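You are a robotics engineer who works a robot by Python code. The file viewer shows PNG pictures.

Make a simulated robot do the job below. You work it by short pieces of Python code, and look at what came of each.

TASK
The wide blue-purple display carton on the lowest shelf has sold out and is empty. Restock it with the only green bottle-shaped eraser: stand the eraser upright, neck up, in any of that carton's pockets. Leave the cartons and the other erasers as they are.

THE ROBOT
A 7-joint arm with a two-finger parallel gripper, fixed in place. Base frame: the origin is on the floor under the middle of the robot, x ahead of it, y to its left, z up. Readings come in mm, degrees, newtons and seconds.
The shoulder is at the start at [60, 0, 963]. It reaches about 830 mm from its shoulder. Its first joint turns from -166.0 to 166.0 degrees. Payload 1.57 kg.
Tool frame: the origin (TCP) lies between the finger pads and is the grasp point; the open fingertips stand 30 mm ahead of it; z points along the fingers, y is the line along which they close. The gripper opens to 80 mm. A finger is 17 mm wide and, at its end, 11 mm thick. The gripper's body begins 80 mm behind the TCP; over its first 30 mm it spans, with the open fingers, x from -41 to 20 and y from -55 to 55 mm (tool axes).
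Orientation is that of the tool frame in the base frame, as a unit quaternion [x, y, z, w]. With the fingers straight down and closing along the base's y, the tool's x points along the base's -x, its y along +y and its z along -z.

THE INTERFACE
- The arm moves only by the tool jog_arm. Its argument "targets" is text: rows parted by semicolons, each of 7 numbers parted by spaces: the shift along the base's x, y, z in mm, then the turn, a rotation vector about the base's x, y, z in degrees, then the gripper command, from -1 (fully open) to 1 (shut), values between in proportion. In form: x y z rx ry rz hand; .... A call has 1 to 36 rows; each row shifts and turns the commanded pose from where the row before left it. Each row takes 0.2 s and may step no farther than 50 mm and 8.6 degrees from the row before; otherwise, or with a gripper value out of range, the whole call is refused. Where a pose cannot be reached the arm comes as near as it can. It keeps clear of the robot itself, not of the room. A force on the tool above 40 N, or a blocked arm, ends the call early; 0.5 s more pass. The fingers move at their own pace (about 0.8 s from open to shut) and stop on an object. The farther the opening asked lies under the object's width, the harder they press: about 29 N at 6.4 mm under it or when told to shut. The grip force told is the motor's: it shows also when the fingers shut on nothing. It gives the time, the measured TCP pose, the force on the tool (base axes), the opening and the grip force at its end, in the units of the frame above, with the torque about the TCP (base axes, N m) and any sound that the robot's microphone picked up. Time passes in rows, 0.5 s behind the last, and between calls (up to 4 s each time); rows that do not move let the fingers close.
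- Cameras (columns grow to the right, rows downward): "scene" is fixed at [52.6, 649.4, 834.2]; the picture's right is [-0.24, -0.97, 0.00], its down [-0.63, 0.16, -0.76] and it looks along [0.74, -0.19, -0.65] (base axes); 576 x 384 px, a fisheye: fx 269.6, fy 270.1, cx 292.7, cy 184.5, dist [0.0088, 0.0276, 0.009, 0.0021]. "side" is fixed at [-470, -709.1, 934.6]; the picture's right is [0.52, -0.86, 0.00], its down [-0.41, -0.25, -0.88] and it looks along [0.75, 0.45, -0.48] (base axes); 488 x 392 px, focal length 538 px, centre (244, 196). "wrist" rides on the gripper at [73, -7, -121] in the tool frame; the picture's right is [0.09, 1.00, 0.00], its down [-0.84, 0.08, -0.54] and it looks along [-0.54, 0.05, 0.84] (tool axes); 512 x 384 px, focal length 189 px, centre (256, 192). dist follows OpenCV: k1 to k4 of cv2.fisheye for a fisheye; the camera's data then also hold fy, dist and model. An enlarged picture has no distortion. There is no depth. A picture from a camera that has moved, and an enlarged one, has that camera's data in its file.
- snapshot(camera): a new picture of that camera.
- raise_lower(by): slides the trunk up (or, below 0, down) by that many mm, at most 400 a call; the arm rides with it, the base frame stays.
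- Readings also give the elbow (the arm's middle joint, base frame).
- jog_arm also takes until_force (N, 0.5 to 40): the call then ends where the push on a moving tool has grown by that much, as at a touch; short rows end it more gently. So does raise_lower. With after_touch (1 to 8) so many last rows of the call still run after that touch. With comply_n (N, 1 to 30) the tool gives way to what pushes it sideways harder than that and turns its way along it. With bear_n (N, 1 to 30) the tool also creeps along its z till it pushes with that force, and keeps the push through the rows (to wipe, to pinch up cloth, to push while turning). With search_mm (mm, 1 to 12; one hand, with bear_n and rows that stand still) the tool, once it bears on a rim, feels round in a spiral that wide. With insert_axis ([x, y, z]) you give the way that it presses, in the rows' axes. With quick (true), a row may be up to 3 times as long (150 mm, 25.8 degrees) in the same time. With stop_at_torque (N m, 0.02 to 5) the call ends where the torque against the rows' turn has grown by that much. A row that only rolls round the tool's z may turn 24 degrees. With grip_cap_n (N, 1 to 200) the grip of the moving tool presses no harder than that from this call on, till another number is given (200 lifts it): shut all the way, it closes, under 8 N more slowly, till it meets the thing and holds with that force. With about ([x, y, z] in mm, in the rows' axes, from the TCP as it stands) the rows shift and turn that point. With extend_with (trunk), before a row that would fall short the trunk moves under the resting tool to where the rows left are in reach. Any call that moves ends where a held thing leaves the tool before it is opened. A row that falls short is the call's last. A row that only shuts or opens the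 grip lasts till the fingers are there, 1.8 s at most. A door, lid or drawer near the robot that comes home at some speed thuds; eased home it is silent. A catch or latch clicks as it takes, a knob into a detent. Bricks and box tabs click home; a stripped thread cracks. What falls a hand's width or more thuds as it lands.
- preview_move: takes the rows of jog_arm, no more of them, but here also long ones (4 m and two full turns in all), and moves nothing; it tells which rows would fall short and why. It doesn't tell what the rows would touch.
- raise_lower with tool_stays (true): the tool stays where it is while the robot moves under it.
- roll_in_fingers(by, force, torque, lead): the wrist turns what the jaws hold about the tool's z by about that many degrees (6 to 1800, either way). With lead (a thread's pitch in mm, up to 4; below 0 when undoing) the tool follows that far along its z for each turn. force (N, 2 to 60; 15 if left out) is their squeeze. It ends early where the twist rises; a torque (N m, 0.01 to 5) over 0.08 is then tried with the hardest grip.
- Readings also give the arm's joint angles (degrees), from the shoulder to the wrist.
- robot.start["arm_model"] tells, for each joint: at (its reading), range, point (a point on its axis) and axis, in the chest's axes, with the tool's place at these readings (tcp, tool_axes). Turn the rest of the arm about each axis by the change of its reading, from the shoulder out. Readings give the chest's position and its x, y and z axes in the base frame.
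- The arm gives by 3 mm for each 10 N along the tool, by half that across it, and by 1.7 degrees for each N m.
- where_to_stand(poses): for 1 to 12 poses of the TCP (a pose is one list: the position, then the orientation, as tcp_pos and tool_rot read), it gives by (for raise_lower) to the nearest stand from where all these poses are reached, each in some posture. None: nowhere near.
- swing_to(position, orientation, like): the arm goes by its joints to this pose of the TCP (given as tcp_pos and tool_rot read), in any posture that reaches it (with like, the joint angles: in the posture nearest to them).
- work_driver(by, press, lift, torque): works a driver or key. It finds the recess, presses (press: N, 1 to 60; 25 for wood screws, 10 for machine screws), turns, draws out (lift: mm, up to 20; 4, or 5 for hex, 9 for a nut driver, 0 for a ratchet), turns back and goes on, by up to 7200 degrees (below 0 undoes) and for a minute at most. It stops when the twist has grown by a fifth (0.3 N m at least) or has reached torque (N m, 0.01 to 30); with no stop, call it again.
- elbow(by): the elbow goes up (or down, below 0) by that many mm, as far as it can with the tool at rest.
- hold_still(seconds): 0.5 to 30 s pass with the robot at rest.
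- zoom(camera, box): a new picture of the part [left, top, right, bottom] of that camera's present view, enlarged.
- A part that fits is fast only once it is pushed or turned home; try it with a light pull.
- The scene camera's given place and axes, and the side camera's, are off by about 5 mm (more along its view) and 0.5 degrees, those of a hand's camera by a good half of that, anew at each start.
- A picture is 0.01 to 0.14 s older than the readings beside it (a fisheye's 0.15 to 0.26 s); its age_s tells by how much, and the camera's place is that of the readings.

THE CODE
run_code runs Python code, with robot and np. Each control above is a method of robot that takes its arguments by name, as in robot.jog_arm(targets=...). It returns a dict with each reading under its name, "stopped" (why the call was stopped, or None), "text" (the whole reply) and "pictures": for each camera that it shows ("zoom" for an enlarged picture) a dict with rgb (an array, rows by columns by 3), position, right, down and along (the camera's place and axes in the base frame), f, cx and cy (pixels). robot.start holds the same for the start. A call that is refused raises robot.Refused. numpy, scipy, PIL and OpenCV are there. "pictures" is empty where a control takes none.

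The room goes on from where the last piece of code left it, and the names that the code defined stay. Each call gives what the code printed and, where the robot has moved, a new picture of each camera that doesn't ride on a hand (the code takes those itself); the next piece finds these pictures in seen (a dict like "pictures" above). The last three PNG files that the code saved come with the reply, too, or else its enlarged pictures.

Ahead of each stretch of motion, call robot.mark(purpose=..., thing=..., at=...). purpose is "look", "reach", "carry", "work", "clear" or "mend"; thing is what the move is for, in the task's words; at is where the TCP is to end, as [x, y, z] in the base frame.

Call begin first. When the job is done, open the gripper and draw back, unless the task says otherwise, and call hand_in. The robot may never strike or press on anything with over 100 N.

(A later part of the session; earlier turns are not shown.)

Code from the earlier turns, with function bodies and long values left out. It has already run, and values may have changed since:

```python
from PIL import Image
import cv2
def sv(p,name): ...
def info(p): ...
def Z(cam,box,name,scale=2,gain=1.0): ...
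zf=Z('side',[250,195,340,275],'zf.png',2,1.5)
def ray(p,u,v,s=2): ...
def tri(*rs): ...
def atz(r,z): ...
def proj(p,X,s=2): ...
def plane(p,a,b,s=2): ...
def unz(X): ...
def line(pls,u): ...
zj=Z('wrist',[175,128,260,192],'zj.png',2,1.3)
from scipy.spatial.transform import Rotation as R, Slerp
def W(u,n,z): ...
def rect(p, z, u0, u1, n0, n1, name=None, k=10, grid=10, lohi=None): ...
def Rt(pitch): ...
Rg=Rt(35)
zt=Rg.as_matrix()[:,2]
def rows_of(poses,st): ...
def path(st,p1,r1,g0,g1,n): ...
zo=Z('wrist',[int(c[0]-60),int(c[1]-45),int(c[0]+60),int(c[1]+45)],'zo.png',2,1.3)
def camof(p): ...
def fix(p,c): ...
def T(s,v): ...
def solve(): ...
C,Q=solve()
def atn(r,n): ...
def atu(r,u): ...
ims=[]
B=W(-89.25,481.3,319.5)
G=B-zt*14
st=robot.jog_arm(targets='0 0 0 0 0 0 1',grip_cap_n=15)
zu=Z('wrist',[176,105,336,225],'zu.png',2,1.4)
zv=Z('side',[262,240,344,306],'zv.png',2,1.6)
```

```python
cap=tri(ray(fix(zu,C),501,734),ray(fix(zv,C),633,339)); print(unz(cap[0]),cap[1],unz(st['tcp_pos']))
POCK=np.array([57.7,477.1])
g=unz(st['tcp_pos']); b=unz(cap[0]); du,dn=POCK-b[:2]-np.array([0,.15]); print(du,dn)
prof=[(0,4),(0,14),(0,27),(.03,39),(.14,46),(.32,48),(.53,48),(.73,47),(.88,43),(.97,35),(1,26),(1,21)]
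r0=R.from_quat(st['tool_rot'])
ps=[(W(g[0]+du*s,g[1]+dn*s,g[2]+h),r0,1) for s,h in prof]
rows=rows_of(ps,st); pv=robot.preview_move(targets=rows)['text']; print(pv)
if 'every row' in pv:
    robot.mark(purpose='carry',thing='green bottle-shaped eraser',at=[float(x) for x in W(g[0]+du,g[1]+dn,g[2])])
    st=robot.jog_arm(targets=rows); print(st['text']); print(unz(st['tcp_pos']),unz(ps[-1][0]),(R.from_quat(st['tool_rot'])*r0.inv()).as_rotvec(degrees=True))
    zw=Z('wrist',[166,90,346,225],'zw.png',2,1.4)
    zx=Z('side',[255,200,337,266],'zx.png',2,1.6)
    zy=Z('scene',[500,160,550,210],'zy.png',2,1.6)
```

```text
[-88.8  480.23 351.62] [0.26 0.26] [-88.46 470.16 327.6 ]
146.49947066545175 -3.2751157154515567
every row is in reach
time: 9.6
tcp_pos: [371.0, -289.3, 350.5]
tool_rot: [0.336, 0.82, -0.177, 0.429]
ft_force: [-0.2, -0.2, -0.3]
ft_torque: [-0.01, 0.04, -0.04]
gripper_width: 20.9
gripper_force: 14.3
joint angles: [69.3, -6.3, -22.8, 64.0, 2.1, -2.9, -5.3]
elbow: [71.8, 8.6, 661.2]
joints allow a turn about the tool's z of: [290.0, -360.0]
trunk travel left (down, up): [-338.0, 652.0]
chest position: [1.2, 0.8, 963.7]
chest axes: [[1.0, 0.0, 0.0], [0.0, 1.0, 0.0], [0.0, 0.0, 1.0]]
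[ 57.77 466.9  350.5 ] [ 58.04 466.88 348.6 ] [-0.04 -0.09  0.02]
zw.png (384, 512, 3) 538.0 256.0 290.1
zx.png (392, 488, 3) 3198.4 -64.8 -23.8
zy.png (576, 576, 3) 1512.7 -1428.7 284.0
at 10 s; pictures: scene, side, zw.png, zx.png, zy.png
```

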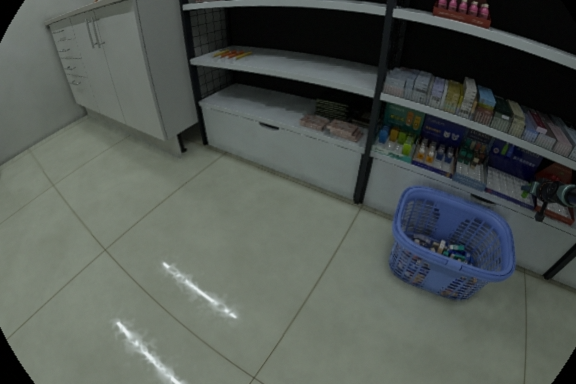

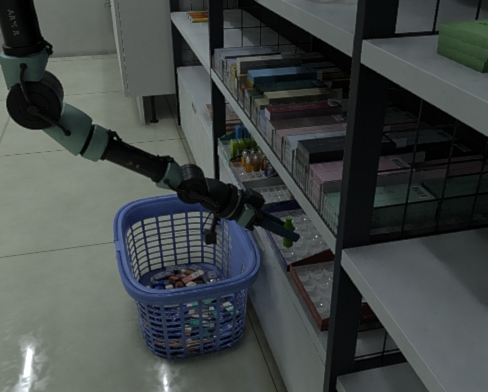

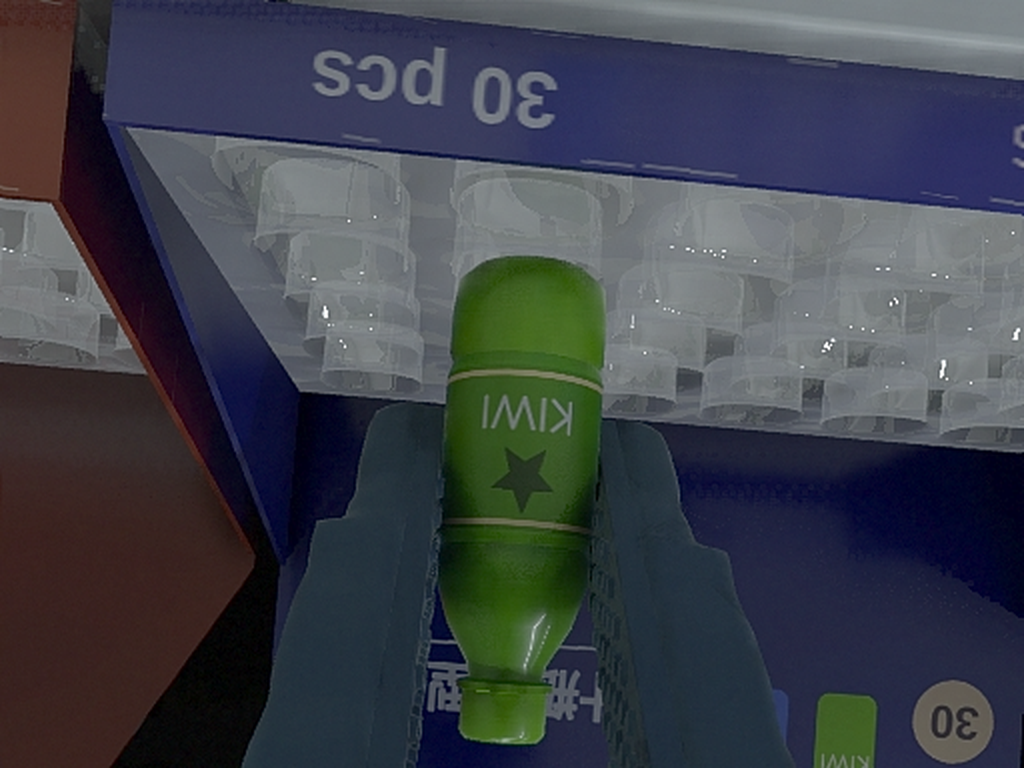

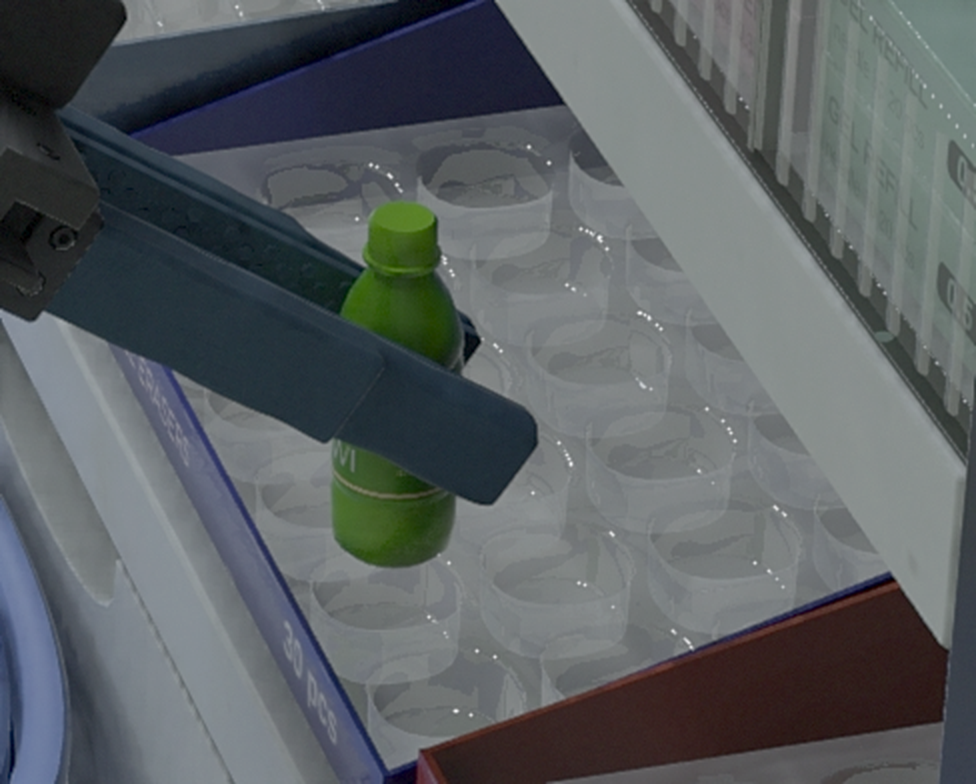

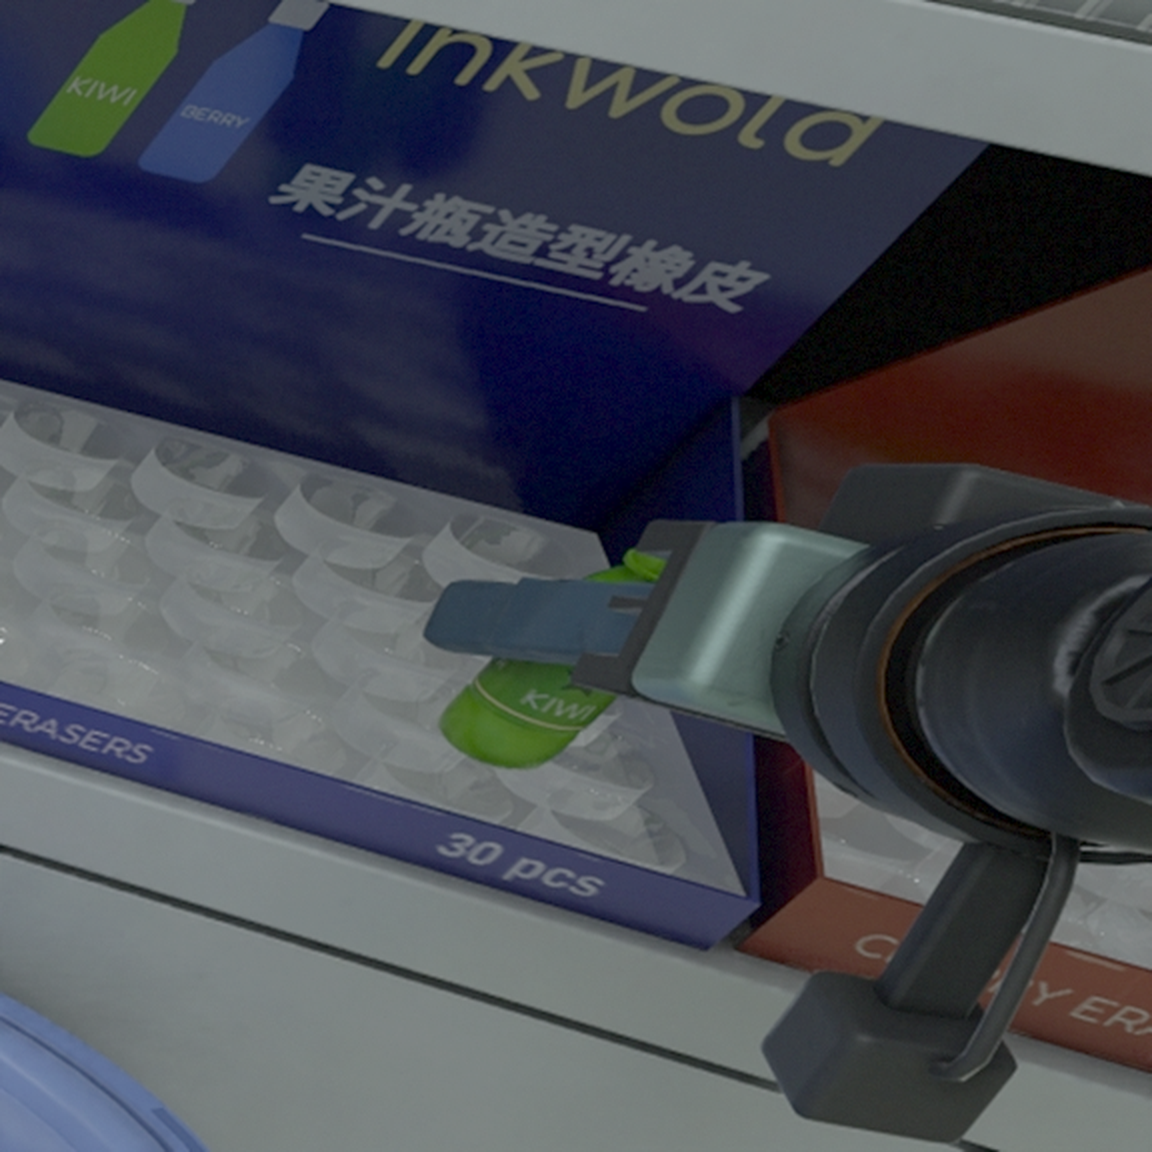

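```python
cap=tri(ray(fix(zw,C),501,738),ray(fix(zx,C),403,222)); print(unz(cap[0]),cap[1])
bot=tri(ray(fix(zw,C),530,293),ray(fix(zx,C),393,523)); print(unz(bot[0]),bot[1])
def overlay(p,name):
    im=np.array(Image.open(name)).copy(); q=fix(p,C); t=np.linspace(0,2*np.pi,40)
    for (u,n,z,r,col) in[(*POCK,297.3,12.8,(255,0,0)),(*unz(bot[0])[:2],297.3,11,(255,255,0)),(*unz(bot[0]),11,(0,255,255))]:
        for a in t:
            x=proj(q,W(u+r*np.cos(a),n+r*np.sin(a),z)); cv2.circle(im,(int(x[0]),int(x[1])),1,col,-1)
    c=proj(q,W(*POCK,300)).astype(int)
    return cv2.resize(im[c[1]-130:c[1]+130,c[0]-160:c[0]+160],None,fx=2.2,fy=2.2,interpolation=cv2.INTER_CUBIC)
Image.fromarray(np.hstack([overlay(zw,'zw.png'),overlay(zx,'zx.png')])).save('o.png')
rect(fix(zw,C),297.3,5,115,455,497,'r1.png',lohi=(55,120));
```

```text
[ 56.59 476.75 372.8 ] [0.2 0.2]
[ 56.38 476.89 310.48] [1.17 1.17]
at 10 s; pictures: o.png, r1.png
```

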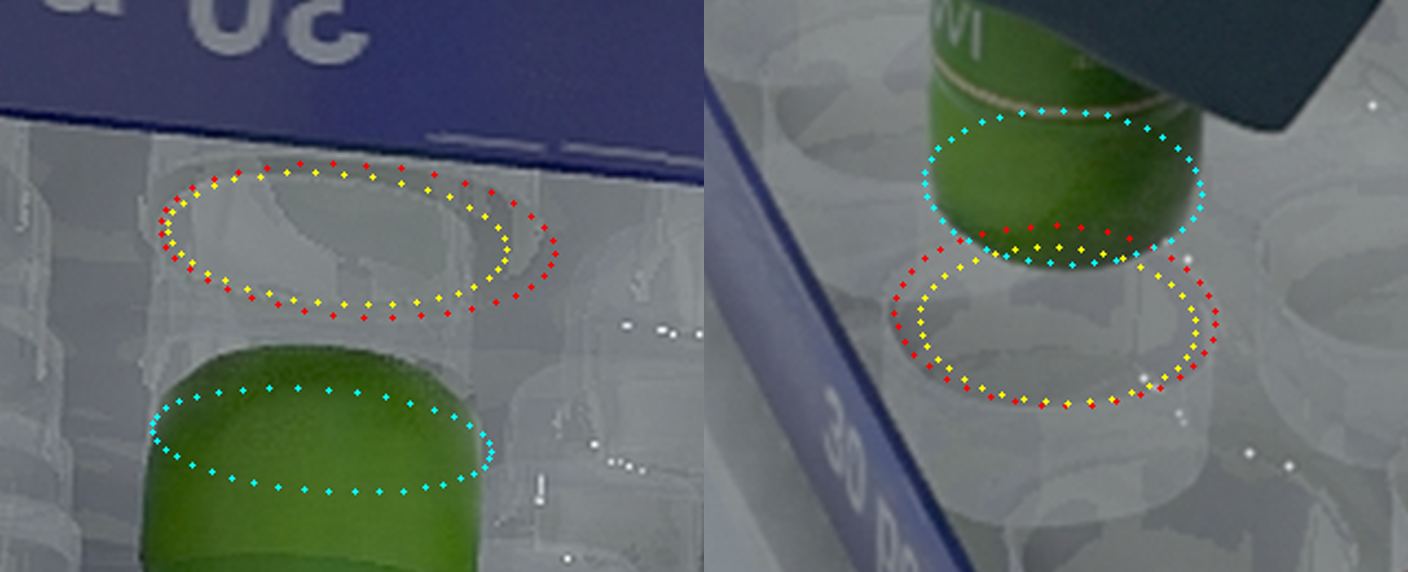

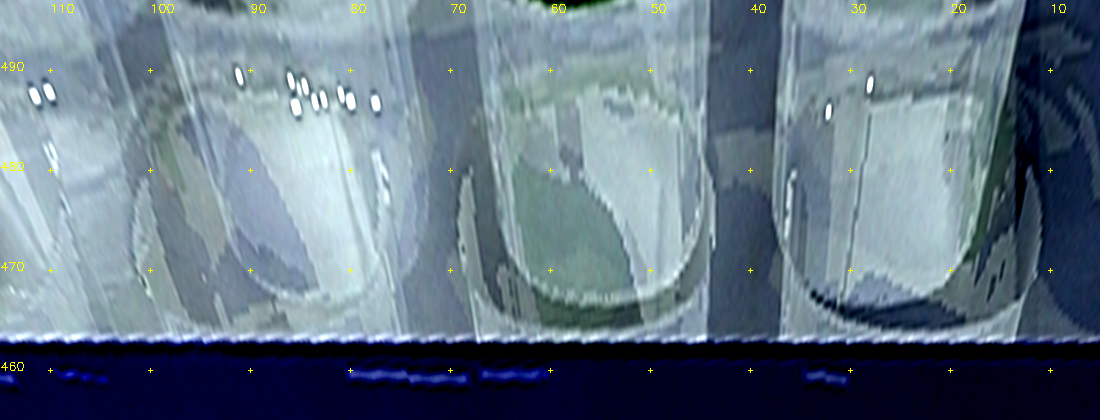

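```python
p0=np.array(st['tcp_pos']); r1=R.from_quat(st['tool_rot'])
ps=[(p0+W(0.4*min(1,h/8),-0.1*min(1,h/8),-h),r1,1) for h in (3,7,10,13,16,18.5,20.5,22,23,24)]
robot.mark(purpose='carry',thing='green bottle-shaped eraser',at=[float(x) for x in ps[-2][0]])
st=robot.jog_arm(targets=rows_of(ps,st),until_force=3); print(st['text']); print(unz(st['tcp_pos']))
zw2=Z('wrist',[166,90,346,225],'zw2.png',2,1.4)
zx2=Z('side',[255,200,337,266],'zx2.png',2,1.6)
```

```text
time: 12.1
tcp_pos: [368.1, -288.8, 327.8]
tool_rot: [0.336, 0.82, -0.177, 0.429]
ft_force: [0.0, -0.7, -0.3]
ft_torque: [0.02, 0.0, 0.02]
gripper_width: 20.9
gripper_force: 13.6
joint angles: [88.4, -3.0, -42.5, 54.8, 5.5, 2.7, -8.0]
elbow: [83.4, -4.8, 662.4]
joints allow a turn about the tool's z of: [230.0, -230.0]
trunk travel left (down, up): [-338.0, 652.0]
chest position: [1.2, 0.8, 963.7]
chest axes: [[1.0, 0.0, 0.0], [0.0, 1.0, 0.0], [0.0, 0.0, 1.0]]
stopped in row 10: the force on the tool changed by as much as was asked; the commanded pose now lies on the row's line, as far along as the tool got
[ 56.07 464.5  327.8 ]
zw2.png (384, 512, 3) 538.0 256.0 290.1
zx2.png (392, 488, 3) 3198.4 -64.8 -23.8
at 12 s; pictures: scene, side, zw2.png, zx2.png
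```

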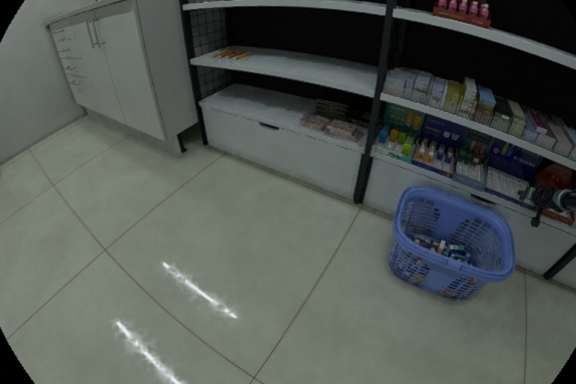

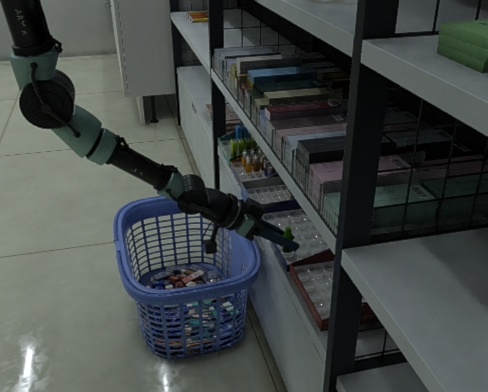

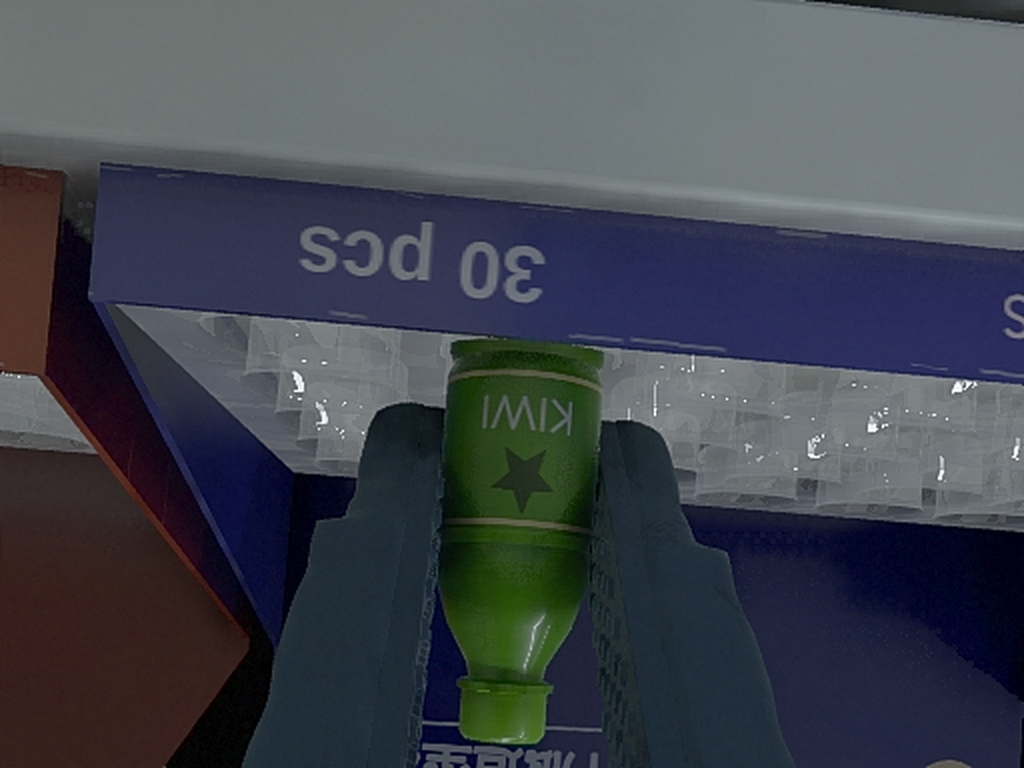

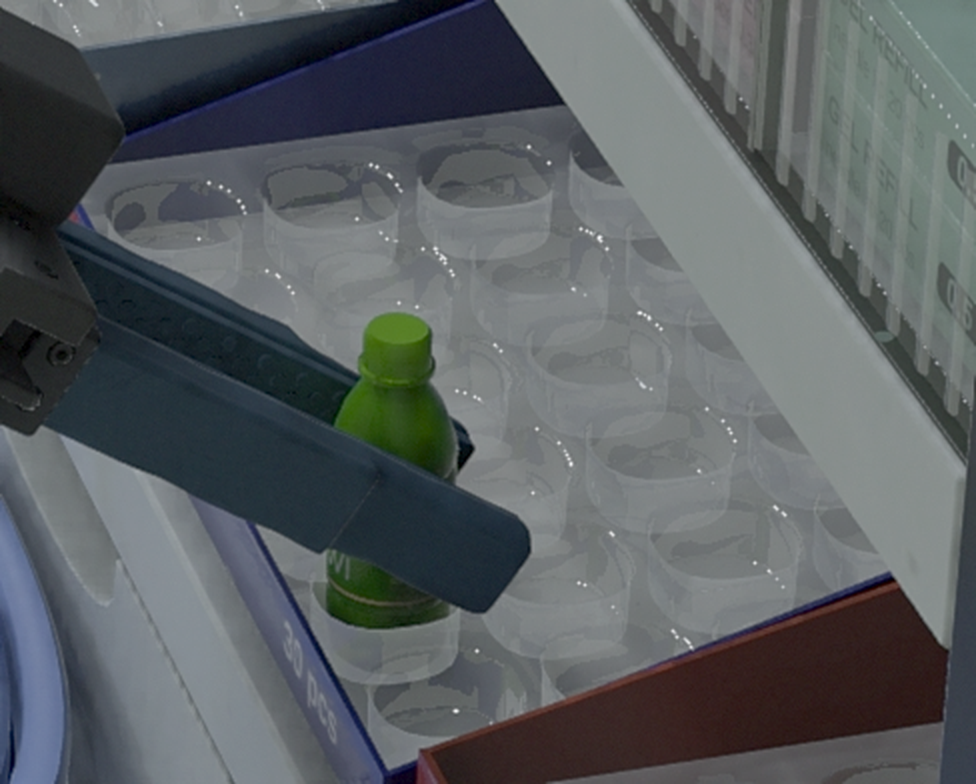

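```python
p0=np.array(st['tcp_pos']); r1=R.from_quat(st['tool_rot'])
END=p0-zt*115
ps=[(p0,r1,-0.05)]*3+[(p0-zt*d,r1,g_) for d,g_ in ((4,-.05),(14,-.05),(30,-.05),(50,-.3),(72,-.7),(93,-1),(108,-1),(115,-1))]
rows=rows_of(ps,st); pv=robot.preview_move(targets=rows)['text']; print(pv)
if 'every row' in pv:
    robot.mark(purpose='clear',thing='green bottle-shaped eraser',at=[float(x) for x in END])
    st=robot.jog_arm(targets=rows); print(st['text'])
    zw3=Z('wrist',[156,70,356,220],'zw3.png',2,1.4)
    zx3=Z('side',[250,195,340,275],'zx3.png',2,1.5)
    zy3=Z('side',[275,245,355,335],'zy3.png',2,1.5)
```

```text
every row is in reach
time: 14.9
tcp_pos: [304.2, -224.4, 393.5]
tool_rot: [0.336, 0.821, -0.176, 0.427]
ft_force: [-0.3, 0.7, 0.0]
ft_torque: [-0.01, -0.02, -0.01]
gripper_width: 79.9
gripper_force: 0.0
joint angles: [49.9, -27.3, -4.5, 91.1, -1.6, -8.9, -0.9]
elbow: [-10.1, 83.6, 680.5]
joints allow a turn about the tool's z of: [300.0, -360.0]
trunk travel left (down, up): [-338.0, 652.0]
chest position: [1.2, 0.8, 963.6]
chest axes: [[1.0, 0.0, 0.0], [0.0, 1.0, 0.0], [0.0, 0.0, 1.0]]
zw3.png (384, 512, 3) 484.2 256.0 312.3
zx3.png (392, 488, 3) 2638.7 -5.9 4.9
zy3.png (392, 488, 3) 2345.5 -65.2 -213.4
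at 15 s; pictures: scene, side, zw3.png, zx3.png, zy3.png
```

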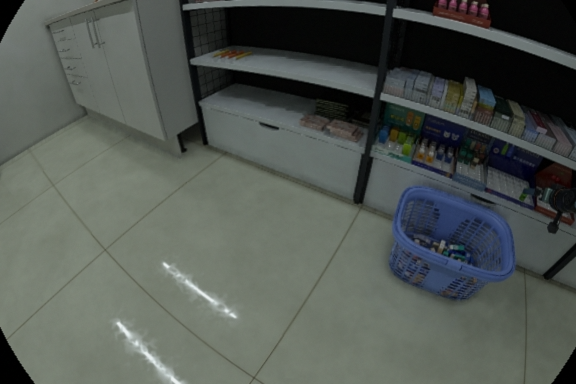

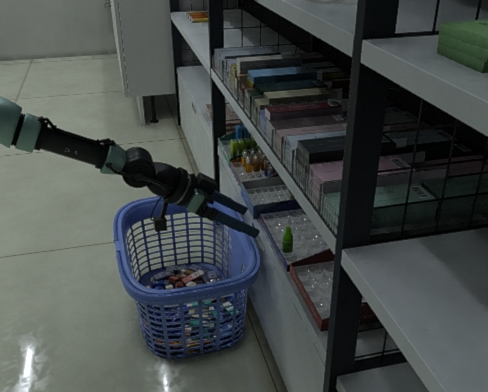

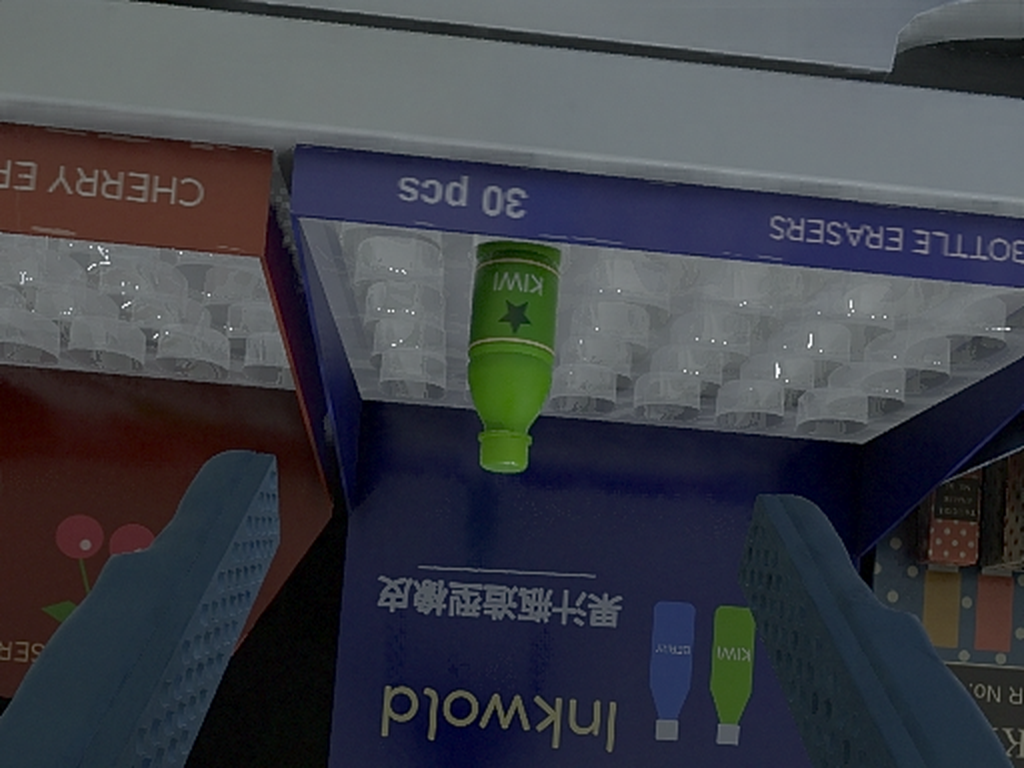

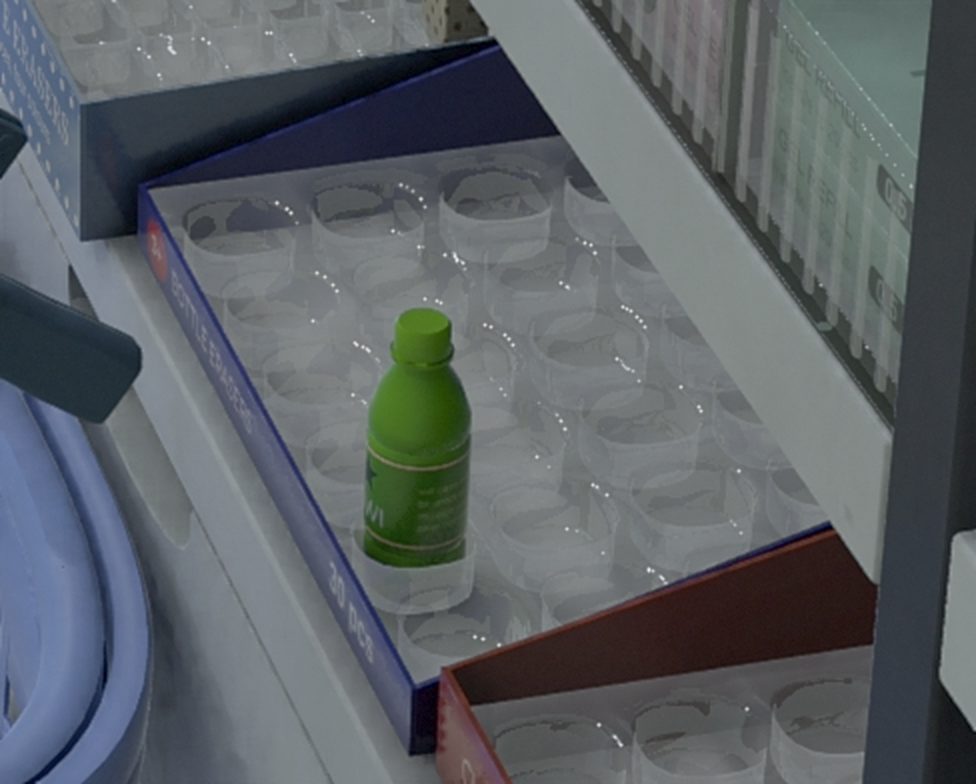

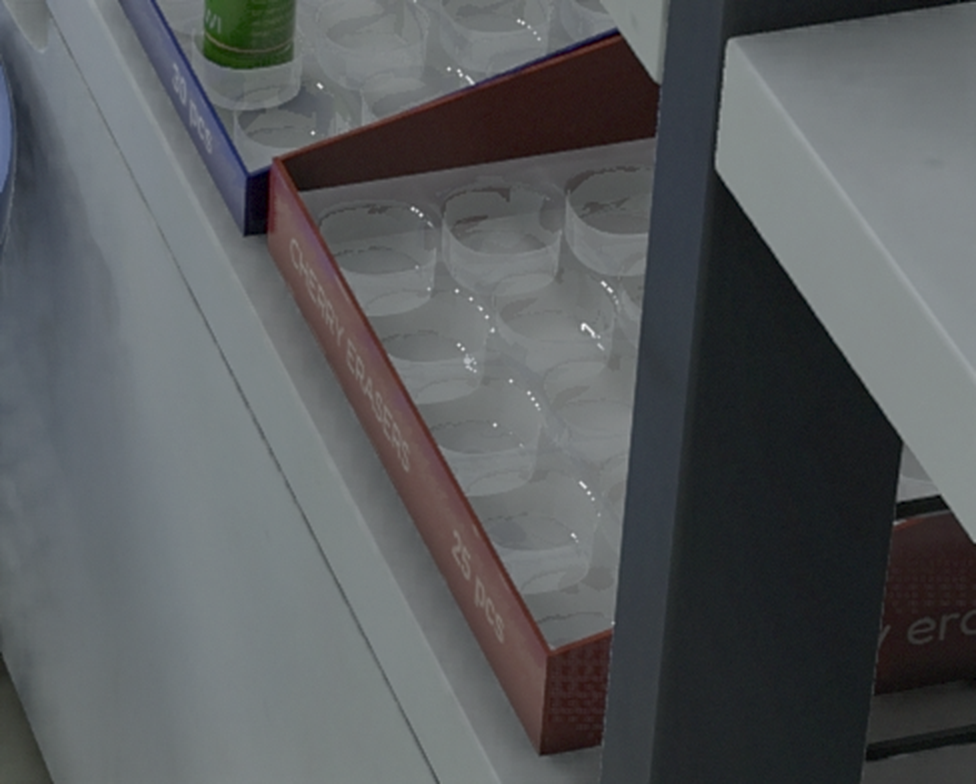

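Request:
hand_in()

```text
Handed in.
```

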